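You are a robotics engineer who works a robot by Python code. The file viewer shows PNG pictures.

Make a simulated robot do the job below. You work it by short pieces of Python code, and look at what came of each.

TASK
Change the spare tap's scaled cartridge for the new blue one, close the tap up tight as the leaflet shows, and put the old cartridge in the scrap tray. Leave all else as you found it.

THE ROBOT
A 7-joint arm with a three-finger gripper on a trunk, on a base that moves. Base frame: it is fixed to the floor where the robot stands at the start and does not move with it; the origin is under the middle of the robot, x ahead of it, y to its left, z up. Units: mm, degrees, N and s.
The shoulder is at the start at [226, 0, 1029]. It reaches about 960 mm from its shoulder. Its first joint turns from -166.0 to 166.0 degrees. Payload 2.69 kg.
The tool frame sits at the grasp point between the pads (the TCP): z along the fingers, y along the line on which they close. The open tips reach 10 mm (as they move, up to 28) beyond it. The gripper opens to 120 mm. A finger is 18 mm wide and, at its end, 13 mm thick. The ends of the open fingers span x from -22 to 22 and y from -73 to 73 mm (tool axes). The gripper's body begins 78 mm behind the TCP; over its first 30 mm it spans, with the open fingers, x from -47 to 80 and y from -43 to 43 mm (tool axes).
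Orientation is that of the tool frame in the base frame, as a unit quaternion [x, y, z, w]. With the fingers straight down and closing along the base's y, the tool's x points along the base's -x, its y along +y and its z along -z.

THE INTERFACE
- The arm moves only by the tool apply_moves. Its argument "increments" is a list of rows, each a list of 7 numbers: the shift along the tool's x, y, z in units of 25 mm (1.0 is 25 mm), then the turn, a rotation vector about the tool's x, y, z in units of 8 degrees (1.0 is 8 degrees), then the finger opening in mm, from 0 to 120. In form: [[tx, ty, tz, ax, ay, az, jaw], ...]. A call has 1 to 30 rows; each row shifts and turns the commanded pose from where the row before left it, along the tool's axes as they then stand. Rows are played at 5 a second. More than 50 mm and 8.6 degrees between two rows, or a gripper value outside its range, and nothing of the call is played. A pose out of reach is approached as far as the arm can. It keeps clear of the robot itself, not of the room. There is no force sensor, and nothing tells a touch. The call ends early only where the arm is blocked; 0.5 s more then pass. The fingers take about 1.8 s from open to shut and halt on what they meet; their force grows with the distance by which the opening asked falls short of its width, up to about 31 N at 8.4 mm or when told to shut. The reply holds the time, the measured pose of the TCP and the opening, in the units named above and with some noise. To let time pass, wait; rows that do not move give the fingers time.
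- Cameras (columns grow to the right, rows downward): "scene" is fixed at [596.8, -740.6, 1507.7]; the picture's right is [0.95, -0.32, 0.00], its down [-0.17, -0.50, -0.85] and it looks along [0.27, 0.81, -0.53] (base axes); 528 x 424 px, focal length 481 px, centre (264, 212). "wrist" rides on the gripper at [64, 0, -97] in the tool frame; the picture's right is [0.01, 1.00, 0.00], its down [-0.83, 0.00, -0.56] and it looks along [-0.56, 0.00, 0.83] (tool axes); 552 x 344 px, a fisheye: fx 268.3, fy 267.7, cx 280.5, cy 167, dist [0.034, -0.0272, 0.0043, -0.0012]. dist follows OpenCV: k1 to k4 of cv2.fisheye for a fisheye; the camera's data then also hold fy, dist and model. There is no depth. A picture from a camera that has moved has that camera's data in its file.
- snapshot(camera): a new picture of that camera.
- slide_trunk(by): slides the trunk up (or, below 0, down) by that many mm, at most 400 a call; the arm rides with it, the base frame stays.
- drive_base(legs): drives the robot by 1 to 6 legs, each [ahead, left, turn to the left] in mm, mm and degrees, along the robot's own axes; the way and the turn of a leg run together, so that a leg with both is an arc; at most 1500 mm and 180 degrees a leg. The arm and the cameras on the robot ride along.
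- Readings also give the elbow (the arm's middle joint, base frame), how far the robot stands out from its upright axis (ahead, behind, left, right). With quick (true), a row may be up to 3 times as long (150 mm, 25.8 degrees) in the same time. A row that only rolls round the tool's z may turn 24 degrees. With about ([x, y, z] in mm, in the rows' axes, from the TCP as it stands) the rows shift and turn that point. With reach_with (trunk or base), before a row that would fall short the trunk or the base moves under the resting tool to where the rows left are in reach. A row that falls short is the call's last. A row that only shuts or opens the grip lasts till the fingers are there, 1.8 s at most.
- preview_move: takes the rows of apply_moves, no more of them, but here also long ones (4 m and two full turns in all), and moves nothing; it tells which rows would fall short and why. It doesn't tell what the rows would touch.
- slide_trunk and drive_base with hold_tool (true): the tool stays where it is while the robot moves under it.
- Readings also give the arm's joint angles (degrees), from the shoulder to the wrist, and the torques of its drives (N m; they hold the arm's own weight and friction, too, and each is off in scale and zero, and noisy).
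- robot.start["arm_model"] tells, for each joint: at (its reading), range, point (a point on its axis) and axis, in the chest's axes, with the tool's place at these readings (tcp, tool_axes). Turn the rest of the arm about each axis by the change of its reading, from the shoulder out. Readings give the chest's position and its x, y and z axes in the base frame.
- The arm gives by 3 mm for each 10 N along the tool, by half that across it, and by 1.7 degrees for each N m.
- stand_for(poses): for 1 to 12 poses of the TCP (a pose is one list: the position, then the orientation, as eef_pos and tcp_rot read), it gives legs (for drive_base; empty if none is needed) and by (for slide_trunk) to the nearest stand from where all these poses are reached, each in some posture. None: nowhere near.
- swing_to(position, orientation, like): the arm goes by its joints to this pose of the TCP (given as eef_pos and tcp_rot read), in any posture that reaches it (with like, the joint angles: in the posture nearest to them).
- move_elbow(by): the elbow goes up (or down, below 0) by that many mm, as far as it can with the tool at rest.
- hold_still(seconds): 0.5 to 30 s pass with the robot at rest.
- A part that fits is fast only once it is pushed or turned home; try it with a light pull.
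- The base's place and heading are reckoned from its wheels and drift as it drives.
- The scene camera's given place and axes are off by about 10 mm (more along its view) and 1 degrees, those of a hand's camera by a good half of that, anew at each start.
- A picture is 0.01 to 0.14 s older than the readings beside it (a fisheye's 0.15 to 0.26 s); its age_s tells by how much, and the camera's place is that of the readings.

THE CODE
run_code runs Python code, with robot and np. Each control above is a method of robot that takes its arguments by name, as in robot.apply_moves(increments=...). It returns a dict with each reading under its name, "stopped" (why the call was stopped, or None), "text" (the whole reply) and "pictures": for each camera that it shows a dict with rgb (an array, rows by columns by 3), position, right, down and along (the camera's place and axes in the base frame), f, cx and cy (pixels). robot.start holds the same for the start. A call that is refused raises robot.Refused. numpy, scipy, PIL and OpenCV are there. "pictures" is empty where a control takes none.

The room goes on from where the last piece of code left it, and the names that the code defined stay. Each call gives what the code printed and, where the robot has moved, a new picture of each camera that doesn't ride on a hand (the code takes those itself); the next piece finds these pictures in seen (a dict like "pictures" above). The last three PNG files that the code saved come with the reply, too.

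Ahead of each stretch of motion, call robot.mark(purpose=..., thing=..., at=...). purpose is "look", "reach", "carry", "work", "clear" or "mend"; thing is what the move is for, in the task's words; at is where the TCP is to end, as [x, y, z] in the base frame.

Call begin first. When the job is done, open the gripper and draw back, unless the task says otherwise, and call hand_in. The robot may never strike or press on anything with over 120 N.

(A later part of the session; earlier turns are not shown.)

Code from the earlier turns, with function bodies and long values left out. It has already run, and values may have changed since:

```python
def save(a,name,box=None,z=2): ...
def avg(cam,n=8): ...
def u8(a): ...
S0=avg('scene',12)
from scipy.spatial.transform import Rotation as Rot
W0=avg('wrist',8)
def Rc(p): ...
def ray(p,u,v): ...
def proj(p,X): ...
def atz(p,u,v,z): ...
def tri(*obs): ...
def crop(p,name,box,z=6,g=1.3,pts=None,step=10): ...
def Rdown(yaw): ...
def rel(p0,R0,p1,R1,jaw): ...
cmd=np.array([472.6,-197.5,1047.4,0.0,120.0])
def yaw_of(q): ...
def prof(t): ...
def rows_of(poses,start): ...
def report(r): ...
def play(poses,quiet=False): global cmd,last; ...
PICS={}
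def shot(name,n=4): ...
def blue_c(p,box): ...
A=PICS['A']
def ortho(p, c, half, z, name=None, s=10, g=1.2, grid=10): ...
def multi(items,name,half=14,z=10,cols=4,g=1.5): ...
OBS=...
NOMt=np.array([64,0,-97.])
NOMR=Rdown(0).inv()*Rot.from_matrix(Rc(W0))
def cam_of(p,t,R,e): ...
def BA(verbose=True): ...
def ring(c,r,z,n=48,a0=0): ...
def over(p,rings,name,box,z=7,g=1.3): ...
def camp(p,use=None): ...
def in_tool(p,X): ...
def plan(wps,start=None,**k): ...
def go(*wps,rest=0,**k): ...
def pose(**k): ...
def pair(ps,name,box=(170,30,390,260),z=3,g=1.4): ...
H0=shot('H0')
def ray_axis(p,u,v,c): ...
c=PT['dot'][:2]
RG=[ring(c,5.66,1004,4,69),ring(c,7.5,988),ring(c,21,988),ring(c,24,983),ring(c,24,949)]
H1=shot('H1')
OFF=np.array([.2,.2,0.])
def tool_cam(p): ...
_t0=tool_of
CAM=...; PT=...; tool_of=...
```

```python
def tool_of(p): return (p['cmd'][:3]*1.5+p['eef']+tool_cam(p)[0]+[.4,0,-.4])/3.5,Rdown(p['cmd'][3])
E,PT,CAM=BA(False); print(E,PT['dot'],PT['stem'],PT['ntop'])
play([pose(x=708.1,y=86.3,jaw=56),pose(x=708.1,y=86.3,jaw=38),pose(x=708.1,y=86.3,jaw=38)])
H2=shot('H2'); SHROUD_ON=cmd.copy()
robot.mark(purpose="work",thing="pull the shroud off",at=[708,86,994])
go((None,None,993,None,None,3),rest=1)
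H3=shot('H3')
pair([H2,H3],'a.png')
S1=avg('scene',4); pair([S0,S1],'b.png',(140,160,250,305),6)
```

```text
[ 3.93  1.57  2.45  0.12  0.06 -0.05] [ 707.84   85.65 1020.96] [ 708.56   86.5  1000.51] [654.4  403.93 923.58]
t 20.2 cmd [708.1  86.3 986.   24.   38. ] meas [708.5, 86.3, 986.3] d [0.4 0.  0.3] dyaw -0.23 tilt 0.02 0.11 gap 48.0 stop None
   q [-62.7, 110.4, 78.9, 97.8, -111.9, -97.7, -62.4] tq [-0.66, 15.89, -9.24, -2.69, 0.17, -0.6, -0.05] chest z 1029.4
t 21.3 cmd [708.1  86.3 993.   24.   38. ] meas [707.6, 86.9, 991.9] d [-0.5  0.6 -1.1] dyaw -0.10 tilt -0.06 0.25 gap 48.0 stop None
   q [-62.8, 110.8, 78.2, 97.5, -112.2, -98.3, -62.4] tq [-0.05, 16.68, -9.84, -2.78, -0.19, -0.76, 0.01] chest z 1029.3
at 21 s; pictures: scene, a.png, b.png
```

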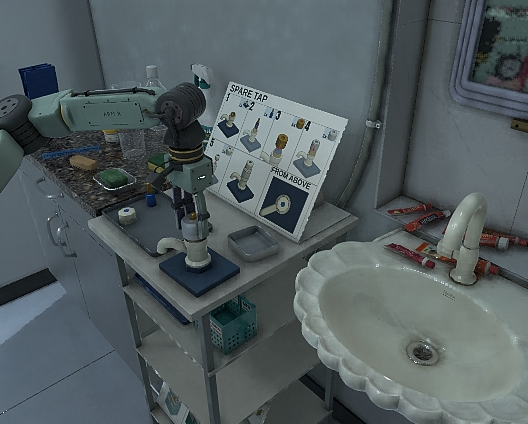

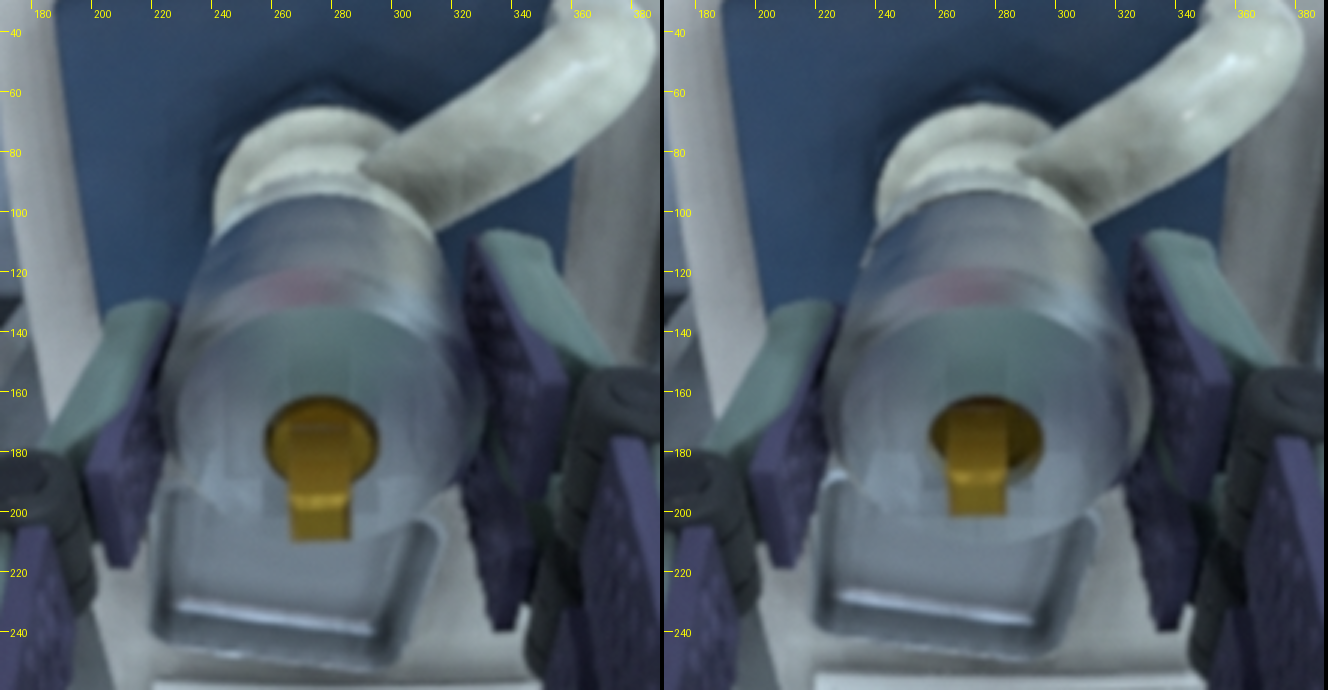

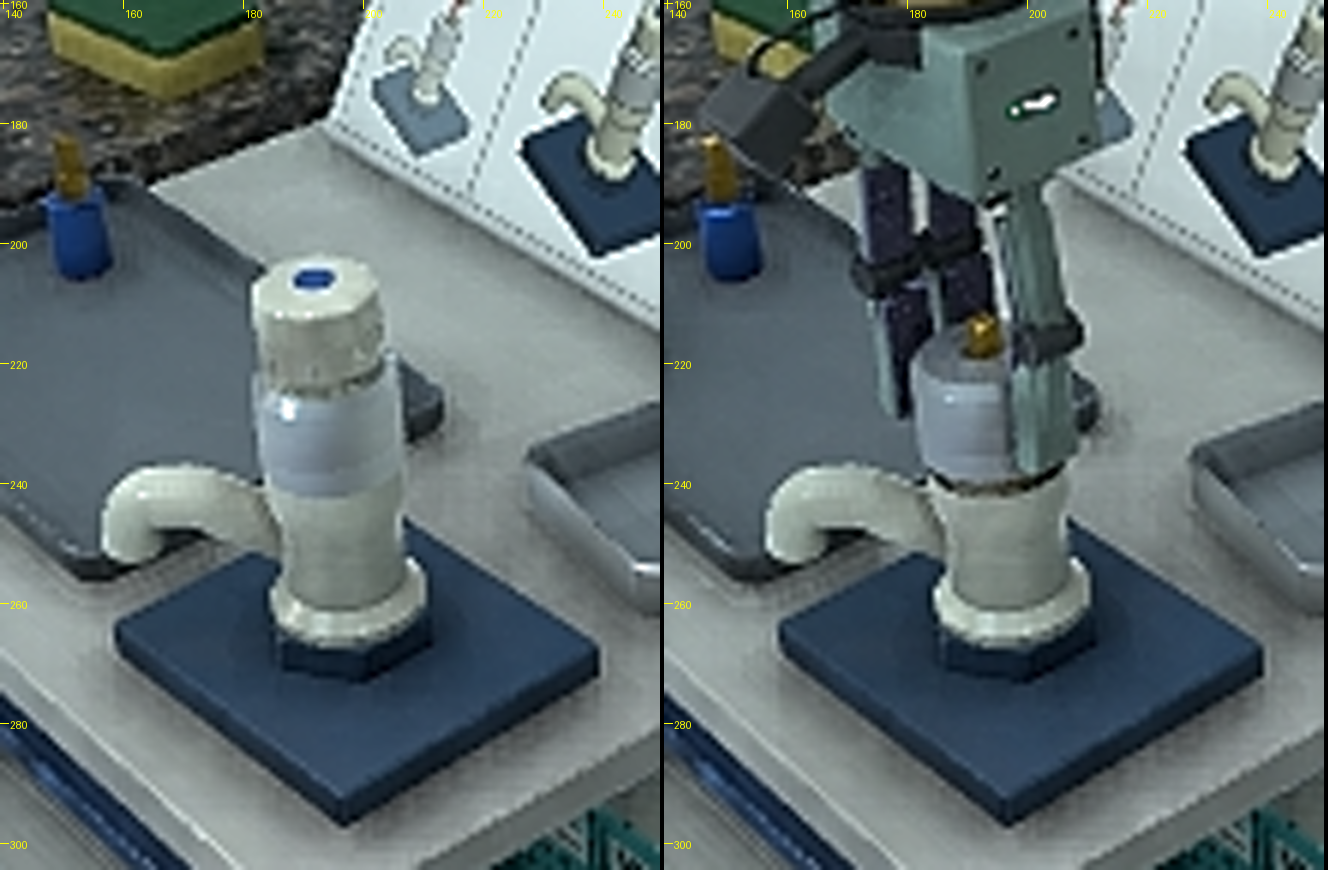

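```python
c0=cam_of(W0,np.zeros(3),Rot.identity(),E)
def z_at_x(u,v,x):
    o,d=ray(c0,u,v); return o+d*(x-o[0])/d[0]
print('shroud bottom edge',z_at_x(277,93.3,24),'hole',z_at_x(276.3,176.7,0),'knob bottom',z_at_x(277,105,20.4),z_at_x(277,105,21), 'knob dot',z_at_x(276.4,170.7,0))
robot.mark(purpose="carry",thing="the shroud, to the parts tray",at=[640,248,897])
go((708.4,85.7,1030,None,None,9),(None,None,1068,None,None,20,.4),(640,248,1050,None,None,36,.35),(640,248,903,None,None,28,.5),rest=1)
H4=shot('H4'); S2=avg('scene',6)
crop(H4,'a.png',(0,0,552,344),2.6,1.4,step=20)
crop(S2,'b.png',(110,160,250,305),7,1.4)
```

```text
shroud bottom edge [24.    0.   40.97] hole [ 0.    0.17 -0.27] knob bottom [20.4   0.1  32.92] [21.    0.12 31.31] knob dot [0.   0.15 4.33]
t 25.0 cmd [640. 248. 903.  24.  38.] meas [639.7, 247.8, 904.3] d [-0.3 -0.2  1.3] dyaw -0.10 tilt 0.05 0.22 gap 48.0 stop None
   q [-84.3, 100.2, 81.5, 104.8, -102.0, -95.6, -45.7] tq [0.4, 16.34, -10.88, -1.1, 0.09, 0.0, -0.01] chest z 1028.9
at 25 s; pictures: scene, a.png, b.png
```

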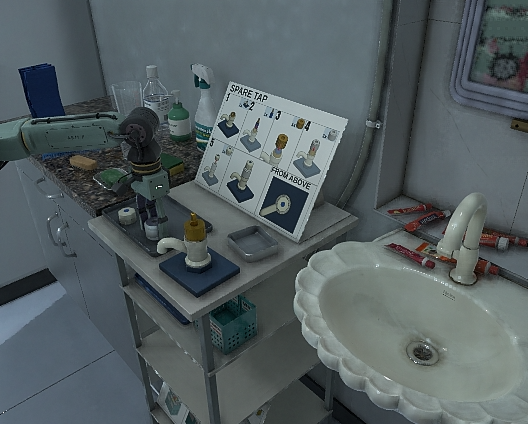

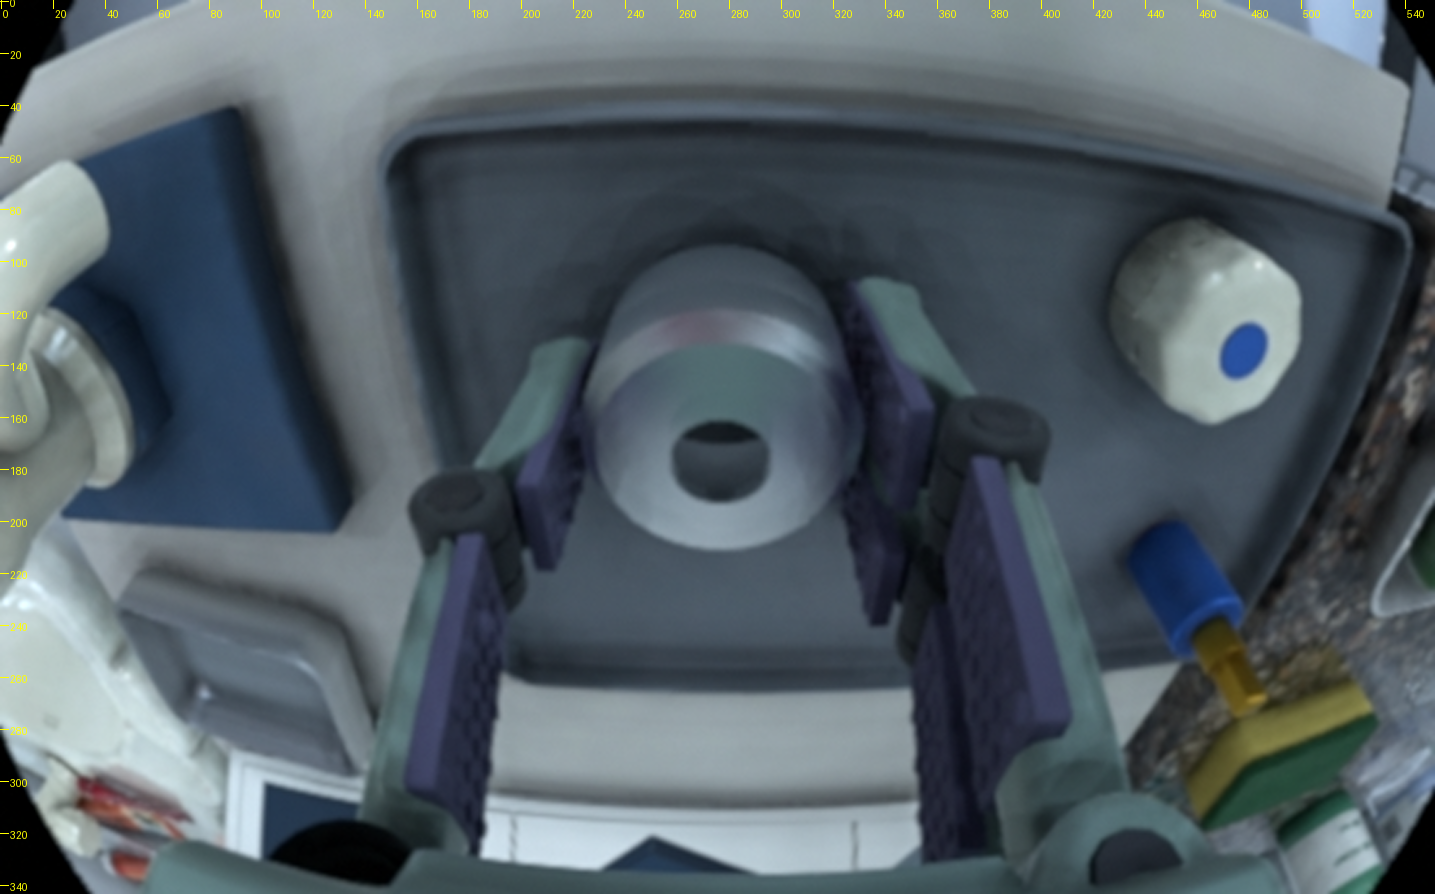

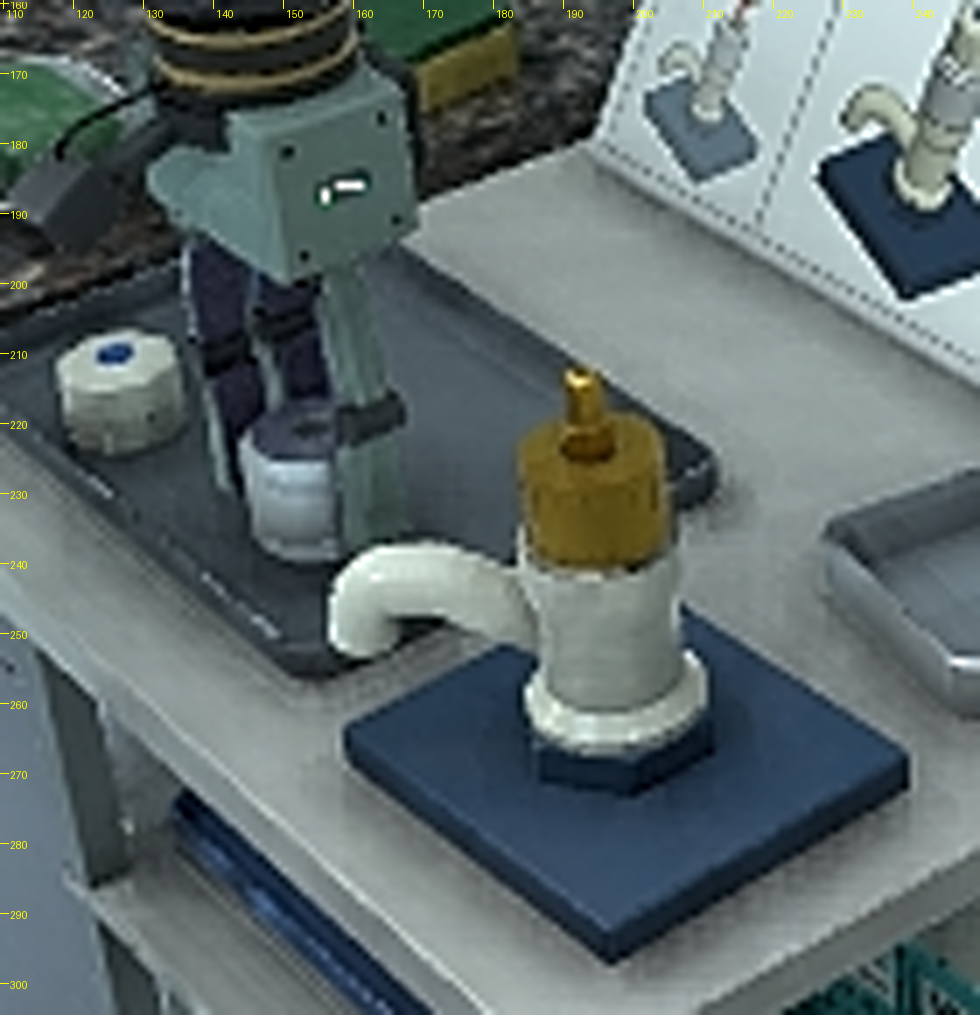

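```python
def prof2(t,a):
    t=np.clip(t,0,1); k=1/(1-a)
    return k*t*t/(2*a) if t<a else (1-k*(1-t)**2/(2*a) if t>1-a else k*(t-a/2))
def _plan(wps,start=None,v=32.,w=8.4,lap=0.3):
    cur=np.array(cmd if start is None else start,float); s0=cur.copy(); legs=[]; t=0; prevT=0; tend=0
    for wp in wps:
        tgt=np.array([cur[i] if wp[i] is None else wp[i] for i in range(5)],float); d=tgt-cur
        vv=wp[5] if len(wp)>5 and wp[5] else v
        ov=wp[6] if len(wp)>6 else lap
        T0=max(np.linalg.norm(d[:3])/vv,abs(d[3])/w,abs(d[4])/17.,1.5); ra=min(T0/3,2.5); T=T0+ra
        t0=t-min(ov*min(T,prevT),.25*prevT+.25*T)
        legs.append((t0,T,d,ra/T)); t=t0+T; prevT=T; cur=tgt
    n=int(np.ceil(t-1e-6))
    return [s0+sum(d*prof2((k*t/n-t0)/T,a) for t0,T,d,a in legs) for k in range(1,n+1)]
play([pose(z=901.5),pose(z=901.5)])
SHROUD_TRAY=cmd.copy()
robot.mark(purpose="clear",thing="the shroud",at=[640,248,960])
play([pose(jaw=66)])
H5=shot('H5'); pair([H4,H5],'a.png')
robot.mark(purpose="reach",thing="the brass nut",at=[708,86,984])
ps=plan([(None,None,950,None,None,22),(650,228,1062,-55,None,32,.3),(708.3,85.9,1062,-135,None,32,0),(708.3,85.9,1042,-156,62,32,0)])
# one unbroken turn of the wrist along that path
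n=len(ps); i0=2; yw=np.array([24+(-180)*prof2((k-i0)/(n-1-i0),.1) for k in range(n)])
from scipy.ndimage import gaussian_filter1d
P=np.array(ps); P[:,3]=yw
Q=gaussian_filter1d(np.vstack([[P[-1,:3]]*0+[cmd[:3]]*4,P[:,:3],[P[-1,:3]]*4]),1.0,axis=0,mode='nearest')[4:-4]; Q[-1]=P[-1,:3]; P[:,:3]=Q
print(n,np.abs(np.diff(P[:,3])).max()); print(P.round(0))
print(robot.preview_move(increments=rows_of(P[:30],cmd))['text'])
```

```text
t 25.5 cmd [640.  248.  901.5  24.   38. ] meas [640.7, 247.4, 903.2] d [ 0.7 -0.6  1.7] dyaw -0.10 tilt 0.05 0.22 gap 48.0 stop None
   q [-84.3, 100.1, 81.6, 104.9, -101.8, -95.5, -45.7] tq [0.52, 16.14, -10.54, -1.19, 0.0, -0.03, 0.05] chest z 1028.9
t 26.3 cmd [640.  248.  901.5  24.   66. ] meas [640.6, 247.4, 903.3] d [ 0.6 -0.6  1.8] dyaw -0.10 tilt 0.05 0.22 gap 66.4 stop None
   q [-84.3, 100.1, 81.6, 104.9, -101.8, -95.5, -45.7] tq [0.39, 16.1, -10.46, -1.25, 0.03, -0.03, 0.06] chest z 1028.9
30 7.407407407407447
[[ 640.  248.  918.   24.   66.]
 [ 640.  248.  934.   24.   66.]
 [ 640.  247.  948.   24.   66.]
 [ 641.  246.  959.   23.   66.]
 [ 642.  245.  969.   19.   66.]
 [ 643.  243.  981.   12.   66.]
 [ 644.  240.  992.    4.   66.]
 [ 645.  238. 1004.   -3.   66.]
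 [ 646.  236. 1015.  -10.   66.]
 [ 647.  234. 1027.  -18.   66.]
 [ 648.  232. 1038.  -25.   66.]
 [ 649.  230. 1049.  -33.   66.]
 [ 650.  229. 1056.  -40.   66.]
 [ 650.  227. 1060.  -47.   66.]
 [ 652.  224. 1062.  -55.   66.]
 [ 654.  217. 1062.  -62.   66.]
 [ 659.  206. 1062.  -70.   66.]
 [ 665.  192. 1062.  -77.   66.]
 [ 671.  178. 1062.  -85.   66.]
 [ 677.  163. 1062.  -92.   66.]
 [ 683.  149. 1062.  -99.   66.]
 [ 688.  134. 1062. -107.   66.]
 [ 694.  120. 1062. -114.   66.]
 [ 700.  106. 1062. -122.   66.]
 [ 704.   96. 1062. -129.   66.]
 [ 707.   89. 1061. -136.   66.]
 [ 708.   87. 1059. -144.   66.]
 [ 708.   86. 1054. -151.   66.]
 [ 708.   86. 1048. -155.   66.]
 [ 708.   86. 1042. -156.   62.]]
every row is in reach
at 26 s; pictures: scene, a.png
```

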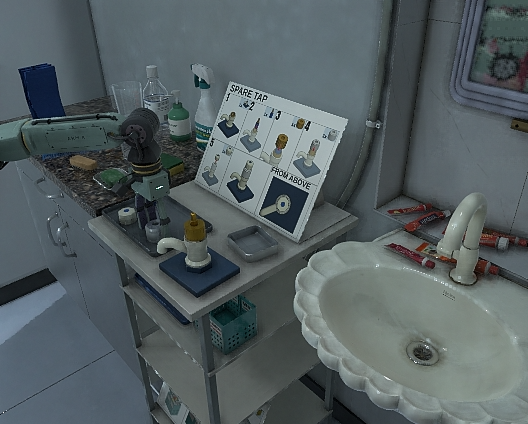

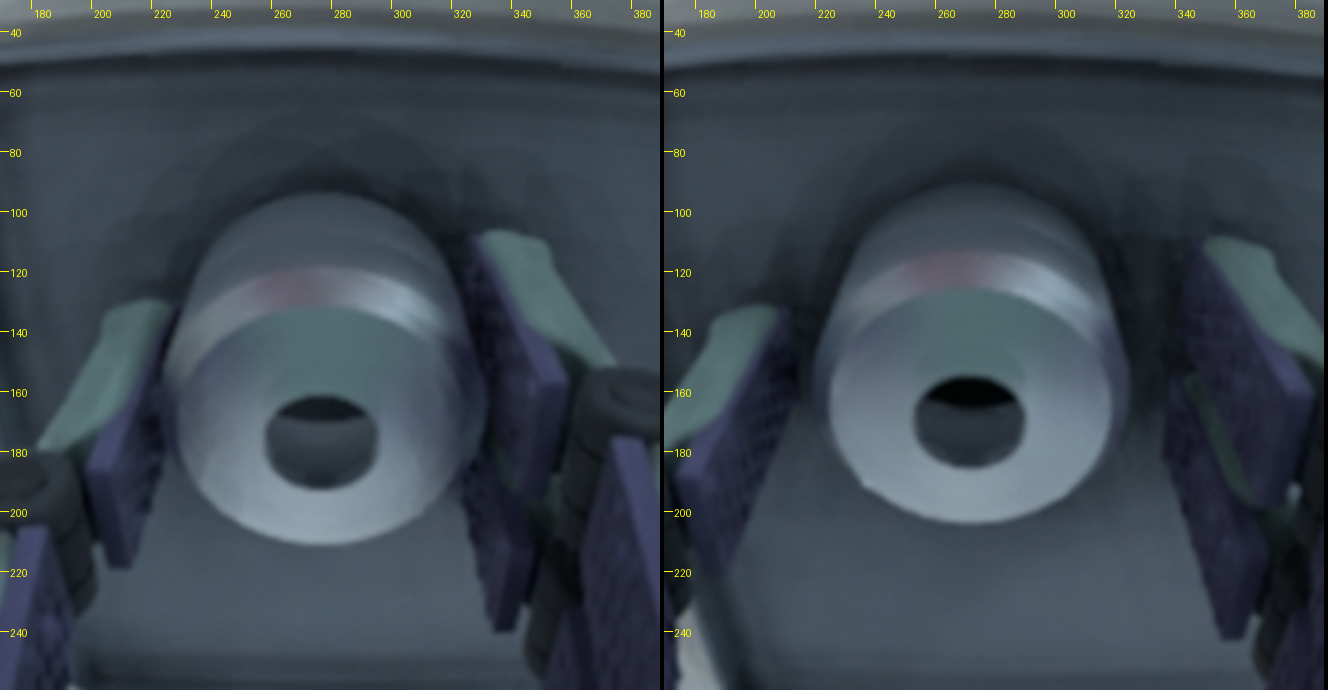

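```python
P[0,2]=912; P[1,2]=930; P[-4:,4]=62
play(list(P)); 
N0=shot('N0'); CAM['N0']=camp(N0)
crop(N0,'a.png',(0,0,552,344),2.6,1.3,step=20)
crop(N0,'b.png',(220,50,330,160),9,1.4)
ortho(CAM['N0'],(708,86),35,982,'c.png',s=14,g=1.5)
```

```text
t 32.7 cmd [ 708.3   85.9 1042.  -156.    62. ] meas [708.4, 85.1, 1039.9] d [ 0.1 -0.8 -2.1] dyaw -0.10 tilt 0.00 -0.00 gap 62.3 stop None
   q [-59.8, 109.0, 70.6, 92.5, -110.8, -107.5, 117.0] tq [0.2, 16.6, -9.87, -2.6, -0.06, 0.07, 0.05] chest z 1028.1
at 33 s; pictures: scene, a.png, b.png, c.png
```

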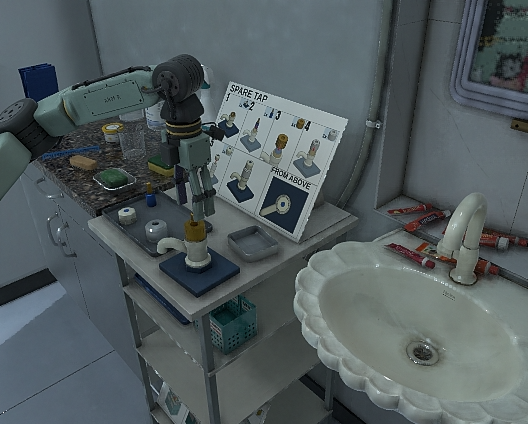

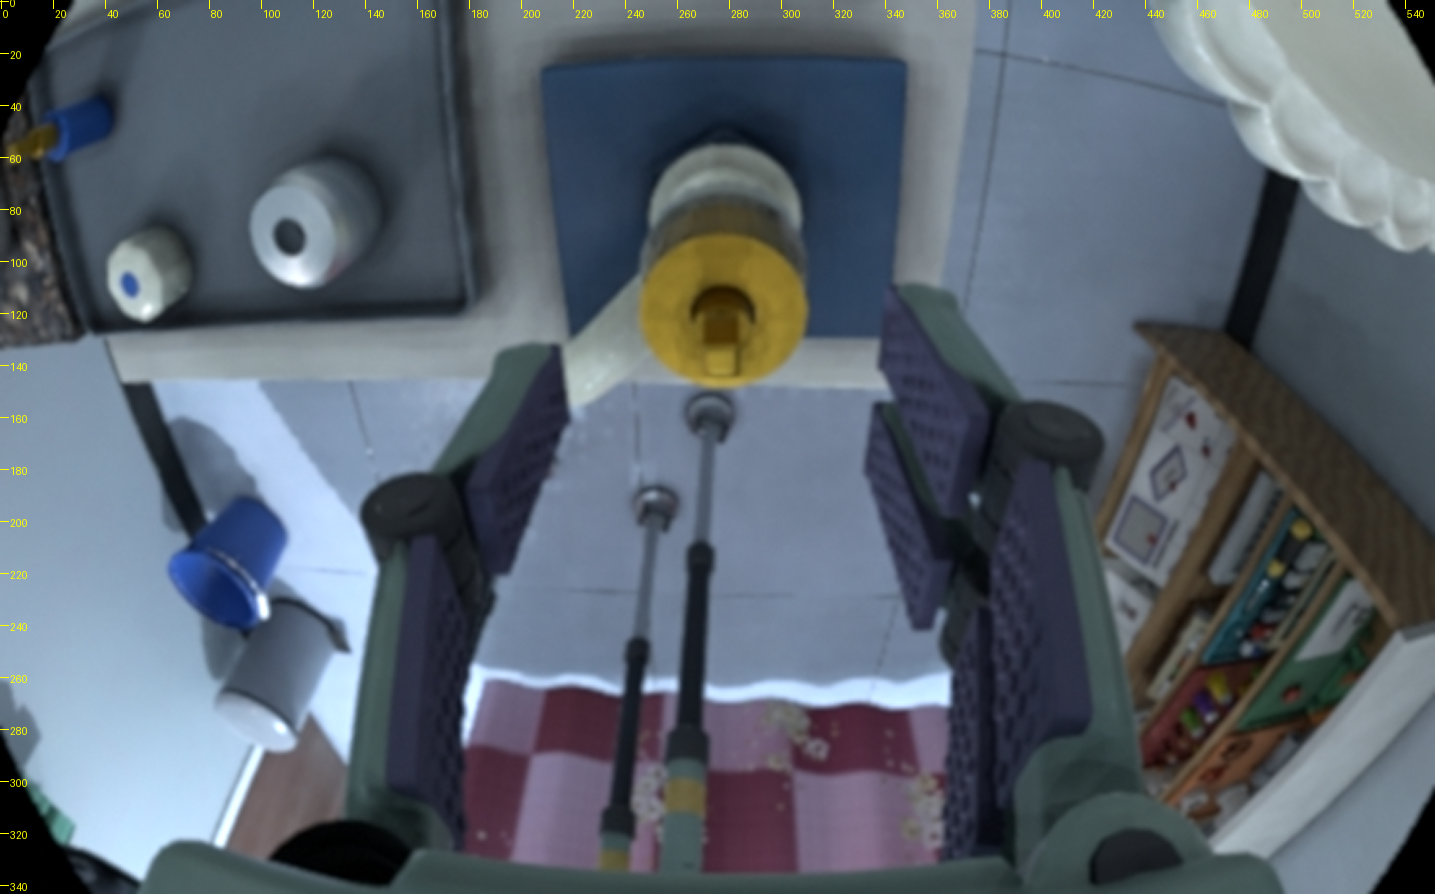

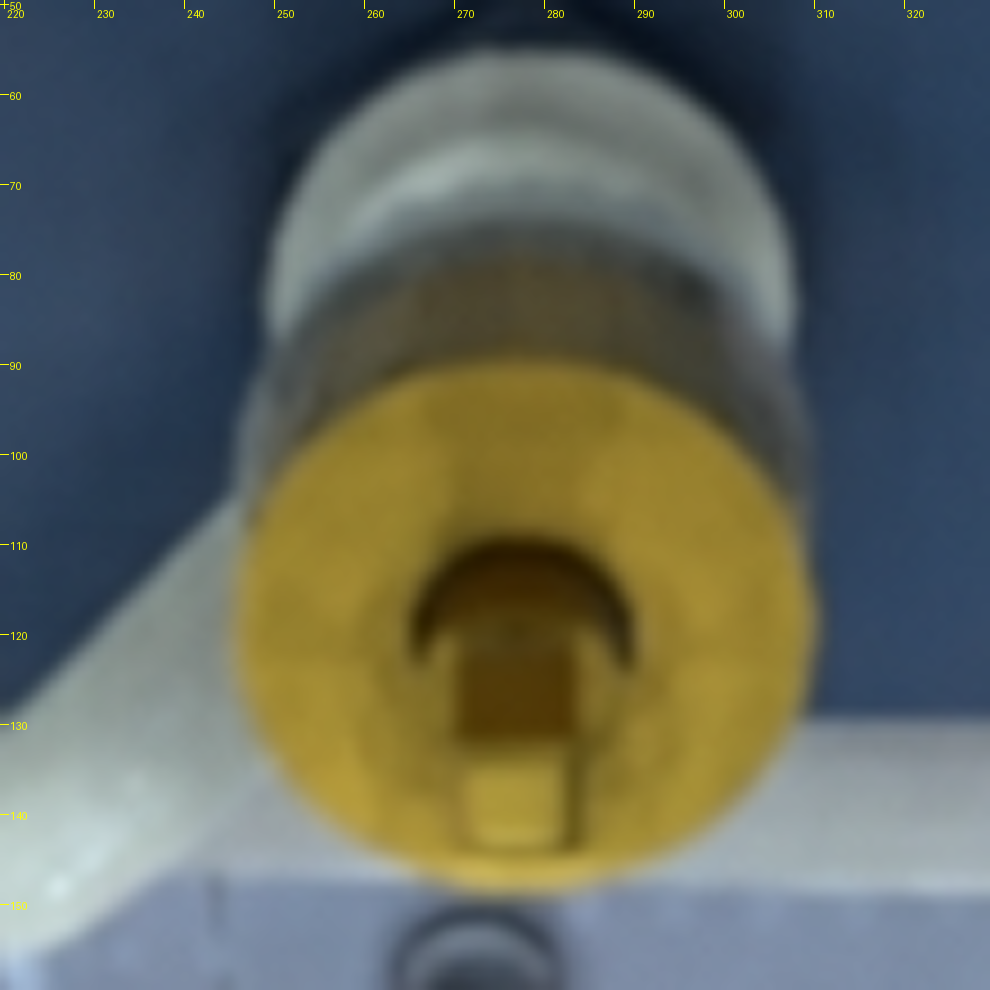

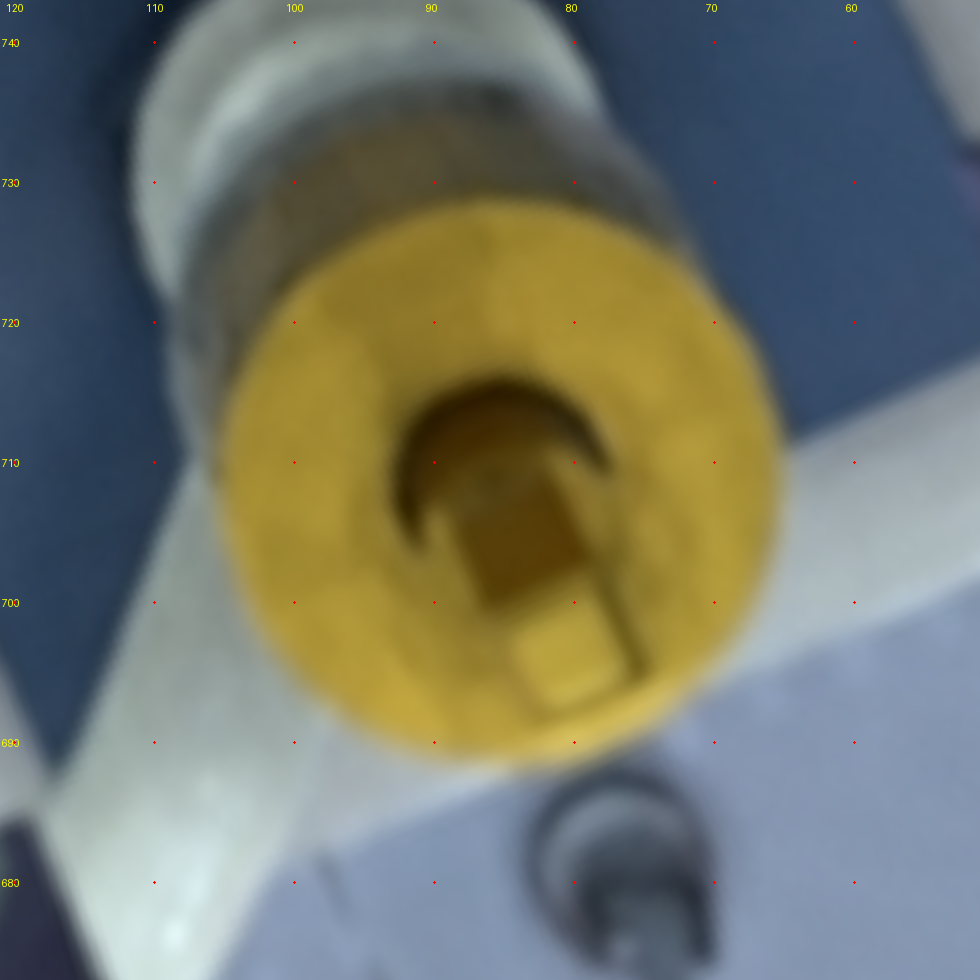

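```python
OBS['stem']['N0']=(276.7,138.3)
OBS['plate']['N0']=(348,22.5)
OBS['plate2']={'H0':(338.7,125.4),'N0':(207.7,25.5),'A':(335.5,158),'H4':(129.5,204)}
OBS['ntop']['H4']=(481.5,270.5)
multi([(N0,348,22.5),(N0,207.7,25.5),(H0,338.7,125.4),(H0,217.7,127.8),(H4,129.5,204),(A,335.5,158),(H4,481.5,270.5),(N0,276.7,138.3)],'a.png',cols=4,half=12,z=10,g=1.6)
E,PT,CAM=BA()
```

```text
e [ 3.24  1.18  2.05  0.49  0.2  -0.02] sd [0.41 0.34 0.59 0.18 0.13 0.1 ] finger [ 8.98 12.77] tipz {'A': np.float64(10.0), 'B': np.float64(25.2)} rms 1.1155565758678148
{'A': [0.02, -0.26, -0.62, -0.03, 0.01, -0.03], 'B': [-0.16, -0.07, -0.03, -0.02, 0.15, -0.18], 'C': [-0.04, -0.14, -0.29, 0.05, 0.08, 0.03], 'H0': [0.17, 0.92, 0.12, 0.05, -0.08, 0.0], 'H1': [0.62, -0.68, 0.19, 0.01, 0.01, 0.0], 'H4': [4.05, -0.29, 1.36, 0.12, 0.02, -0.81], 'K0': [-0.36, 0.01, -0.07, -0.05, 0.02, 0.09], 'K2': [-2.31, 0.27, -0.5, -0.04, -0.07, 0.24], 'N0': [-0.16, 0.72, 0.28, 0.04, 0.01, 0.01], 'W0': [0.02, -0.06, 0.08, -0.07, -0.06, -0.02]}
dot [ 708.04   85.83 1019.96] [0.72 0.67 1.51]
ldot [939.35 195.05 916.21] [5.19 3.02 4.32]
fdot [903.99 343.07 967.71] [4.77 5.48 3.86]
s1 [939.35 137.67 869.98] [9.52 3.62 9.82]
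s2 [891.23 239.68 871.56] [ 8.31  7.23 10.25]
s3 [938.78 259.96 960.59] [8.52 6.56 6.34]
s4 [973.27 147.16 968.2 ] [20.96  7.54 13.48]
p1 [861.48 312.94 870.22] [1.47 1.51 1.74]
p2 [893.43 282.95 899.81] [1.53 1.55 1.7 ]
p3 [848.11 379.72 894.9 ] [1.35 1.68 1.66]
plate [787.95  49.34 871.95] [0.76 0.56 2.04]
pipe [1223.4  -126.52  -11.12] [16.08  5.07 30.18]
tc2 [479.94 386.56 856.05] [1.7  1.9  2.39]
tc1 [663.02 -37.21 853.41] [1.14 0.82 2.72]
tile [ 922.4  -292.38   27.28] [ 9.86  7.09 27.98]
ntop [652.57 404.64 921.66] [1.2  1.31 1.39]
stem [ 706.91   85.71 1003.53] [0.45 0.51 0.95]
hole [708.29  86.25 984.35] [1.07 0.67 2.22]
plate2 [730.2  170.55 871.59] [0.59 0.68 1.54]
at 33 s; pictures: a.png
```

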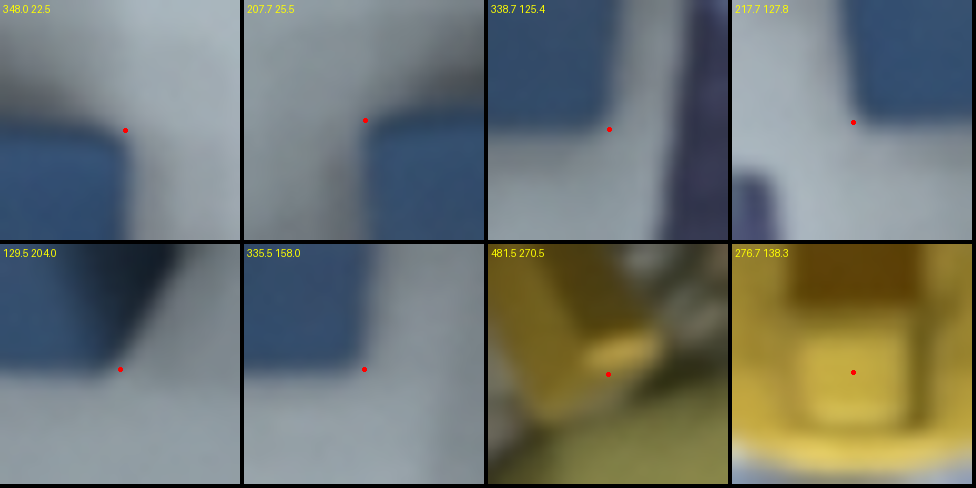

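```python
del OBS['ntop']['H4']
OBS['plate']['N0']=(348.3,22.5); OBS['plate']['H0']=(218,127.8); OBS['plate2']['H4']=(129,204.3); OBS['plate2']['H0']=(338.5,125.4)
E,PT,CAM=BA()
AX=np.mean([PT['stem'][:2],PT['dot'][:2],PT['hole'][:2]],0); print(AX)
over(CAM['N0'],[ring(AX,20.3,982),ring(AX,20.3,950),ring(AX,24,945),ring(AX,7.6,982),ring(AX,5.66,1003,4,69)],'a.png',(220,50,330,160),9,1.4)
go((707.8,85.8,983,None,None,14),rest=1)
N1=shot('N1'); crop(N1,'b.png',(180,70,380,270),5,1.3)
```

```text
e [ 3.38  1.43  2.05  0.45  0.1  -0.01] sd [0.38 0.31 0.58 0.16 0.11 0.09] finger [ 8.99 12.78] tipz {'A': np.float64(10.0), 'B': np.float64(25.2)} rms 0.8661062586280719
{'A': [-0.07, -0.2, -0.61, -0.01, 0.0, -0.08], 'B': [-0.12, -0.04, -0.07, -0.01, 0.15, -0.27], 'C': [0.04, -0.18, -0.19, 0.04, 0.09, 0.01], 'H0': [-0.01, 0.69, 0.21, 0.03, -0.04, 0.04], 'H1': [0.42, -1.02, 0.09, 0.01, 0.0, 0.0], 'H4': [0.34, 0.05, 0.4, -0.02, -0.03, 0.02], 'K0': [-0.19, 0.06, -0.13, -0.01, 0.01, 0.0], 'K2': [-0.64, -0.09, -0.03, -0.03, -0.03, 0.11], 'N0': [0.13, 0.68, 0.11, 0.03, -0.03, -0.02], 'W0': [0.0, -0.02, 0.11, -0.05, -0.07, -0.02]}
dot [ 708.03   85.77 1020.13] [0.71 0.66 1.49]
ldot [939.31 194.27 916.95] [5.18 2.98 4.27]
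fdot [905.37 343.4  967.38] [4.78 5.52 3.85]
s1 [939.88 137.14 870.15] [9.58 3.59 9.82]
s2 [892.25 239.56 871.26] [ 8.25  7.12 10.13]
s3 [940.02 259.96 960.36] [8.61 6.6  6.37]
s4 [973.49 146.5  968.61] [20.98  7.46 13.42]
p1 [861.41 311.55 871.57] [1.26 1.21 1.46]
p2 [893.26 281.62 901.06] [1.23 1.23 1.42]
p3 [848.27 378.07 896.17] [1.17 1.34 1.41]
plate [788.28  49.11 871.65] [0.73 0.54 1.93]
pipe [1224.84 -128.25  -11.1 ] [16.23  4.99 30.45]
tc2 [481.51 386.67 856.16] [1.28 1.75 2.35]
tc1 [663.05 -37.36 853.52] [1.14 0.8  2.7 ]
tile [ 923.06 -293.58   27.76] [ 9.68  6.97 27.53]
ntop [654.03 403.64 922.86] [1.01 1.16 1.17]
stem [ 707.03   85.59 1002.92] [0.43 0.5  0.92]
hole [708.35  86.07 983.76] [1.06 0.65 2.15]
plate2 [730.51 170.86 869.23] [0.56 0.54 1.18]
[707.8   85.81]
t 34.4 cmd [ 707.8   85.8  983.  -156.    62. ] meas [707.0, 86.8, 983.8] d [-0.8  1.   0.8] dyaw 0.01 tilt -0.02 -0.11 gap 62.3 stop None
   q [-61.4, 103.8, 74.0, 98.4, -106.4, -103.4, 115.1] tq [0.15, 15.97, -10.05, -1.34, 0.07, 0.16, 0.0] chest z 1030.9
at 34 s; pictures: scene, a.png, b.png
```

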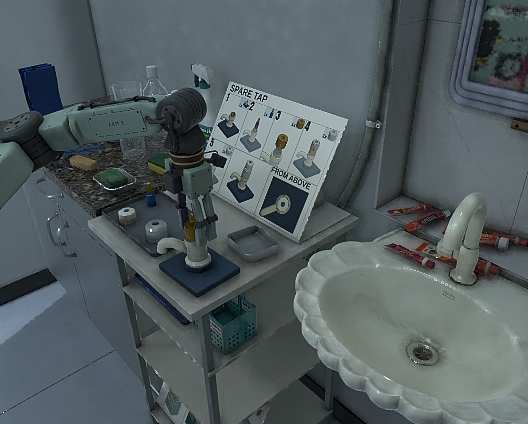

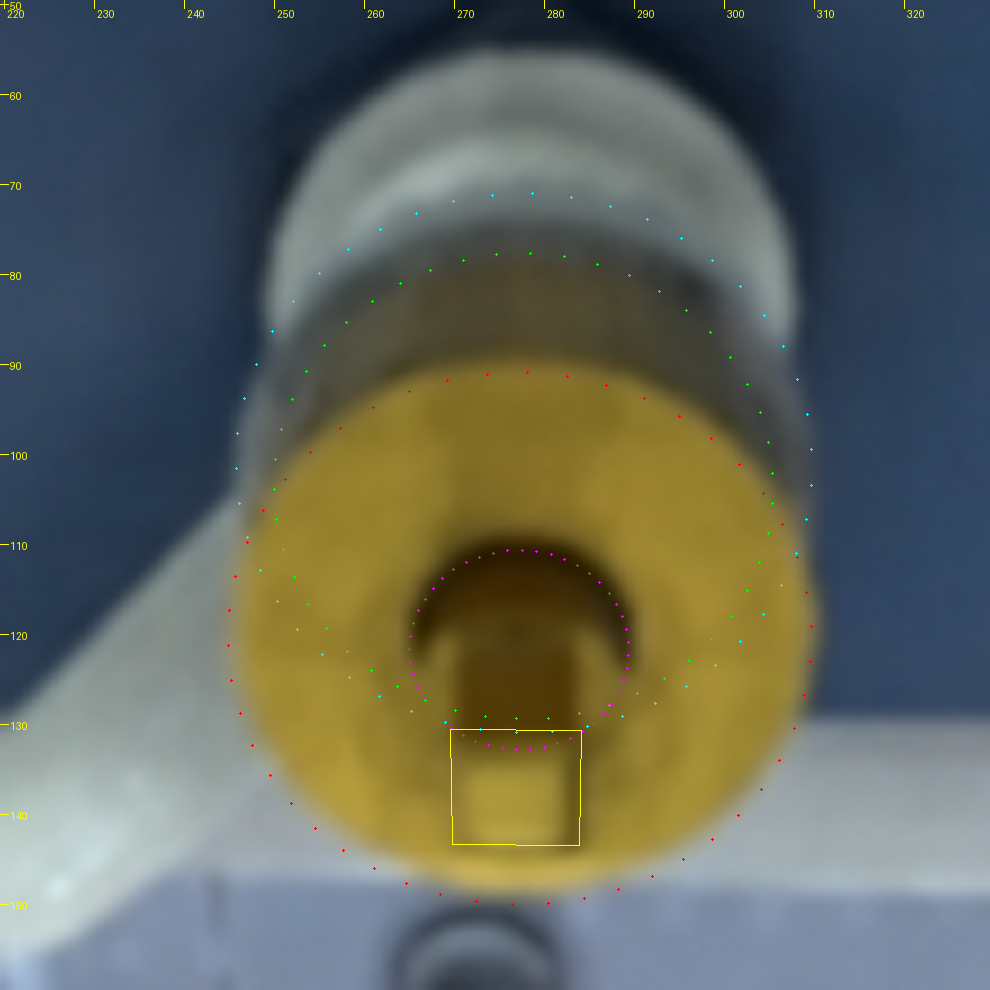

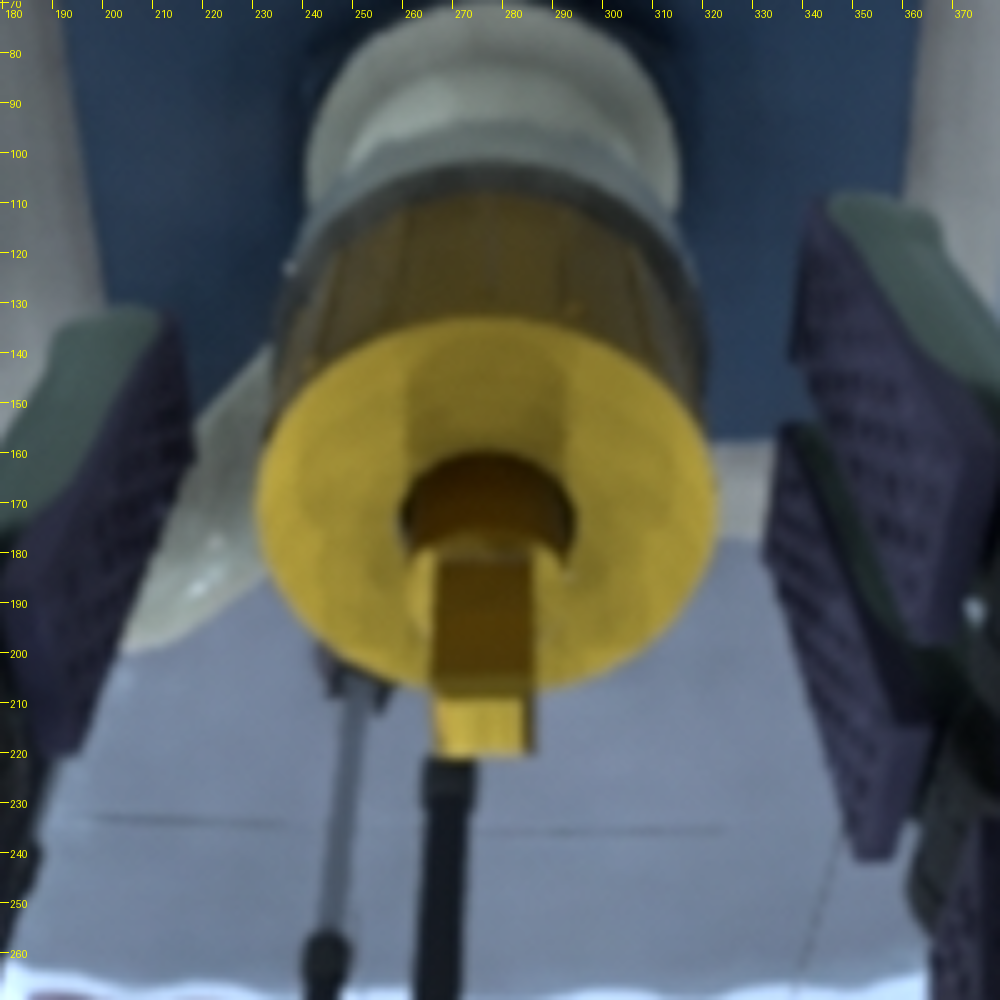

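```python
play([pose(jaw=28),pose(jaw=28)])
N2=shot('N2'); NUT_ON=cmd.copy()
robot.mark(purpose="work",thing="unscrew the brass nut",at=[708,86,984])
play([pose(yaw=-156+a) for a in (3,9,17,25,32,36,36)])
N3=shot('N3')
pair([N2,N3],'a.png')
S1=avg('scene',4); pair([S0,S1],'b.png',(140,160,250,305),6)
```

```text
t 36.0 cmd [ 707.8   85.8  983.  -156.    28. ] meas [706.9, 86.9, 983.7] d [-0.9  1.1  0.7] dyaw 0.13 tilt 0.00 -0.00 gap 40.3 stop None
   q [-61.4, 103.8, 74.0, 98.5, -106.4, -103.4, 115.0] tq [0.78, 16.18, -10.12, -1.54, 0.0, 0.12, 0.08] chest z 1030.9
t 37.6 cmd [ 707.8   85.8  983.  -120.    28. ] meas [706.1, 86.7, 983.6] d [-1.7  0.9  0.6] dyaw 0.00 tilt 0.04 -0.16 gap 40.3 stop None
   q [-62.4, 107.7, 76.9, 98.4, -109.7, -99.8, 80.3] tq [2.11, 16.87, -11.22, -2.48, -0.21, 0.95, -0.03] chest z 1029.5
at 38 s; pictures: scene, a.png, b.png
```

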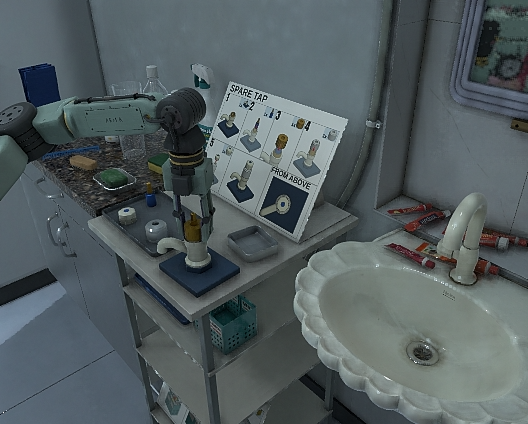

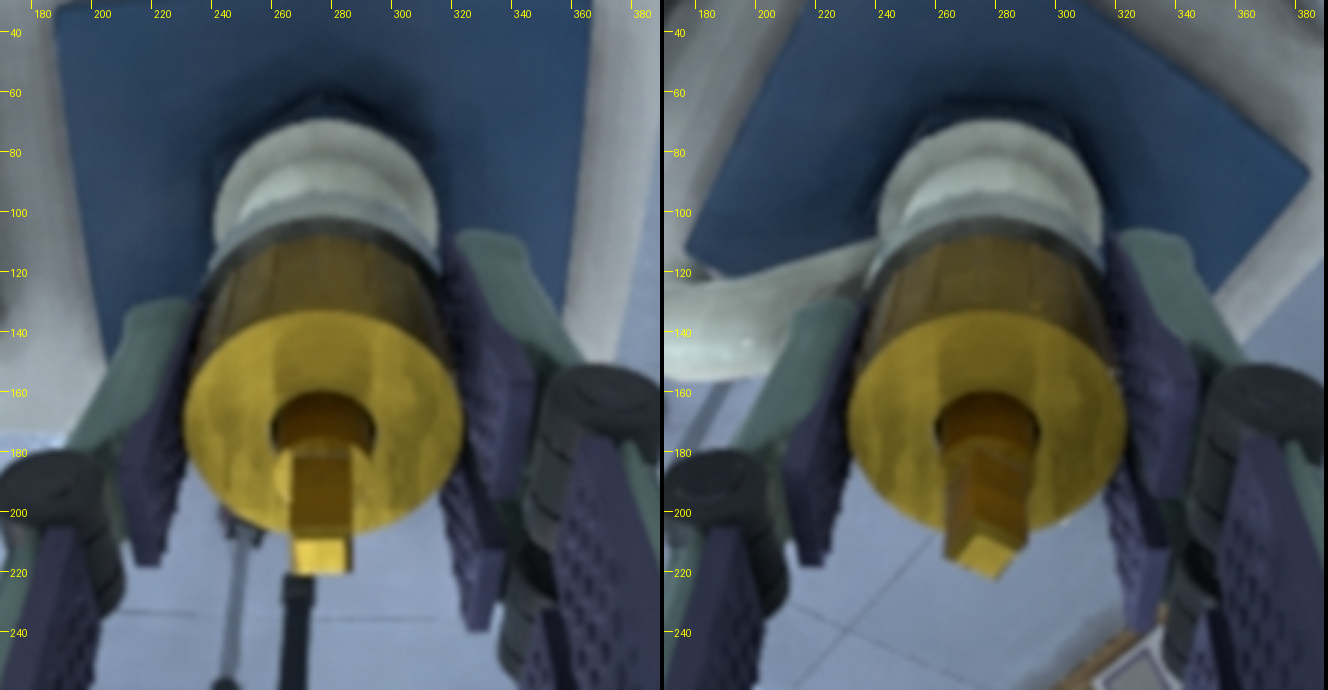

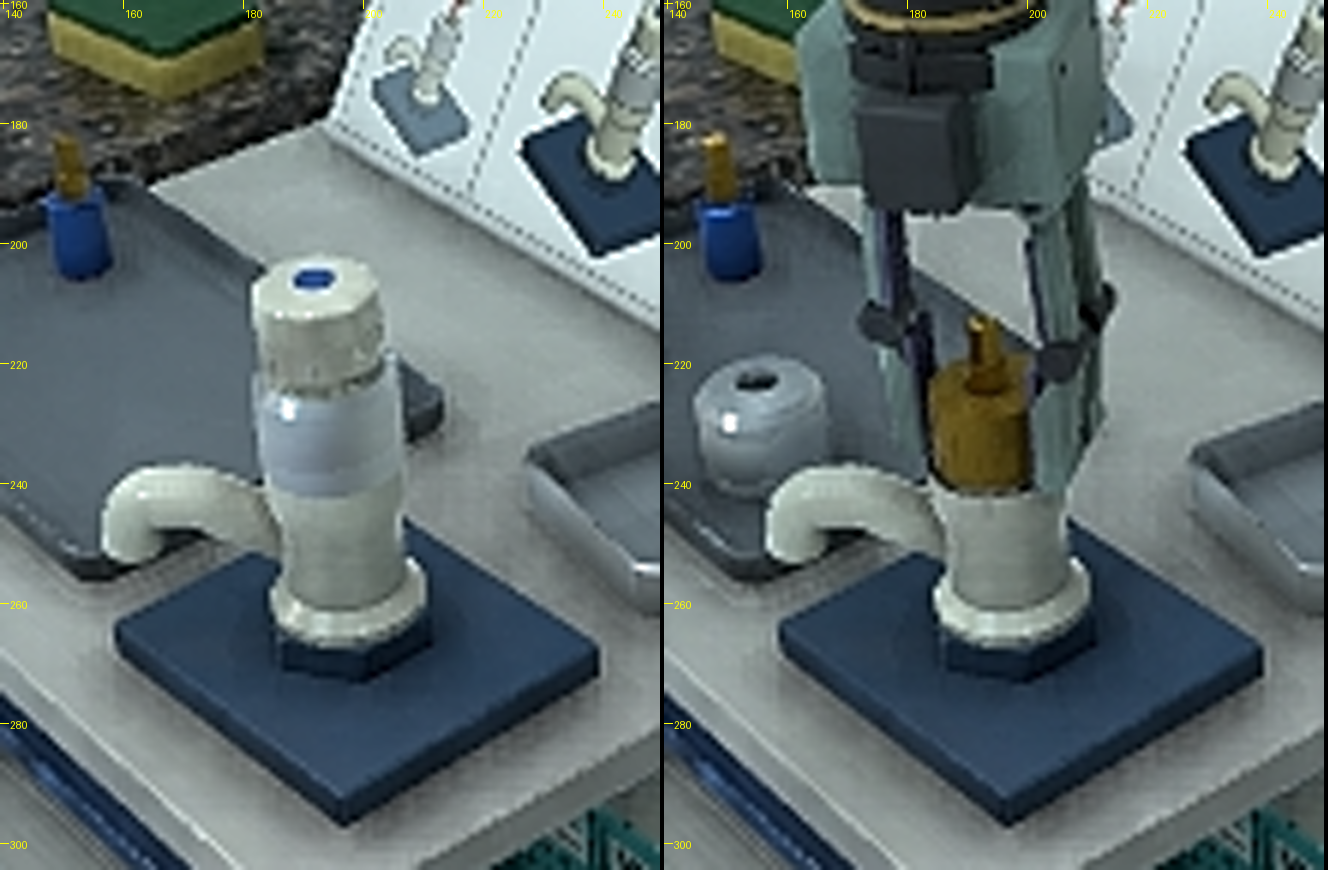

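```python
def turn(to,dz=0,w=18,jaw=None,dxy=(0,0)):
    a=cmd.copy(); d=to-a[3]; s=np.sign(d); mid=abs(d)-14; n=max(1,int(np.ceil(mid/w)))
    ps=[]; p=a.copy()
    if jaw is not None: p[4]=jaw
    p[3]+=7*s; p[2]+=dz/2; p[:2]+=np.array(dxy)/2; ps.append(p.copy())
    for i in range(n): p[3]+=s*mid/n; ps.append(p.copy())
    p[3]+=7*s; p[2]+=dz/2; p[:2]+=np.array(dxy)/2; ps.append(p.copy()); ps.append(p.copy())
    return play(ps)
turn(24,dz=2.5,dxy=(-.3,.2))
N4=shot('N4')
pair([N2,N4],'a.png')
S1=avg('scene',4); pair([S0,S1],'b.png',(140,160,250,305),6)
```

```text
t 39.9 cmd [707.5  86.  985.5  24.   28. ] meas [706.2, 84.3, 983.9] d [-1.3 -1.7 -1.6] dyaw -0.10 tilt 0.20 -0.16 gap 40.3 stop None
   q [-63.3, 112.4, 80.6, 98.2, -113.9, -95.5, -61.9] tq [0.12, 17.85, -10.84, -5.04, 0.95, 0.37, -0.01] chest z 1028.9
at 40 s; pictures: scene, a.png, b.png
```

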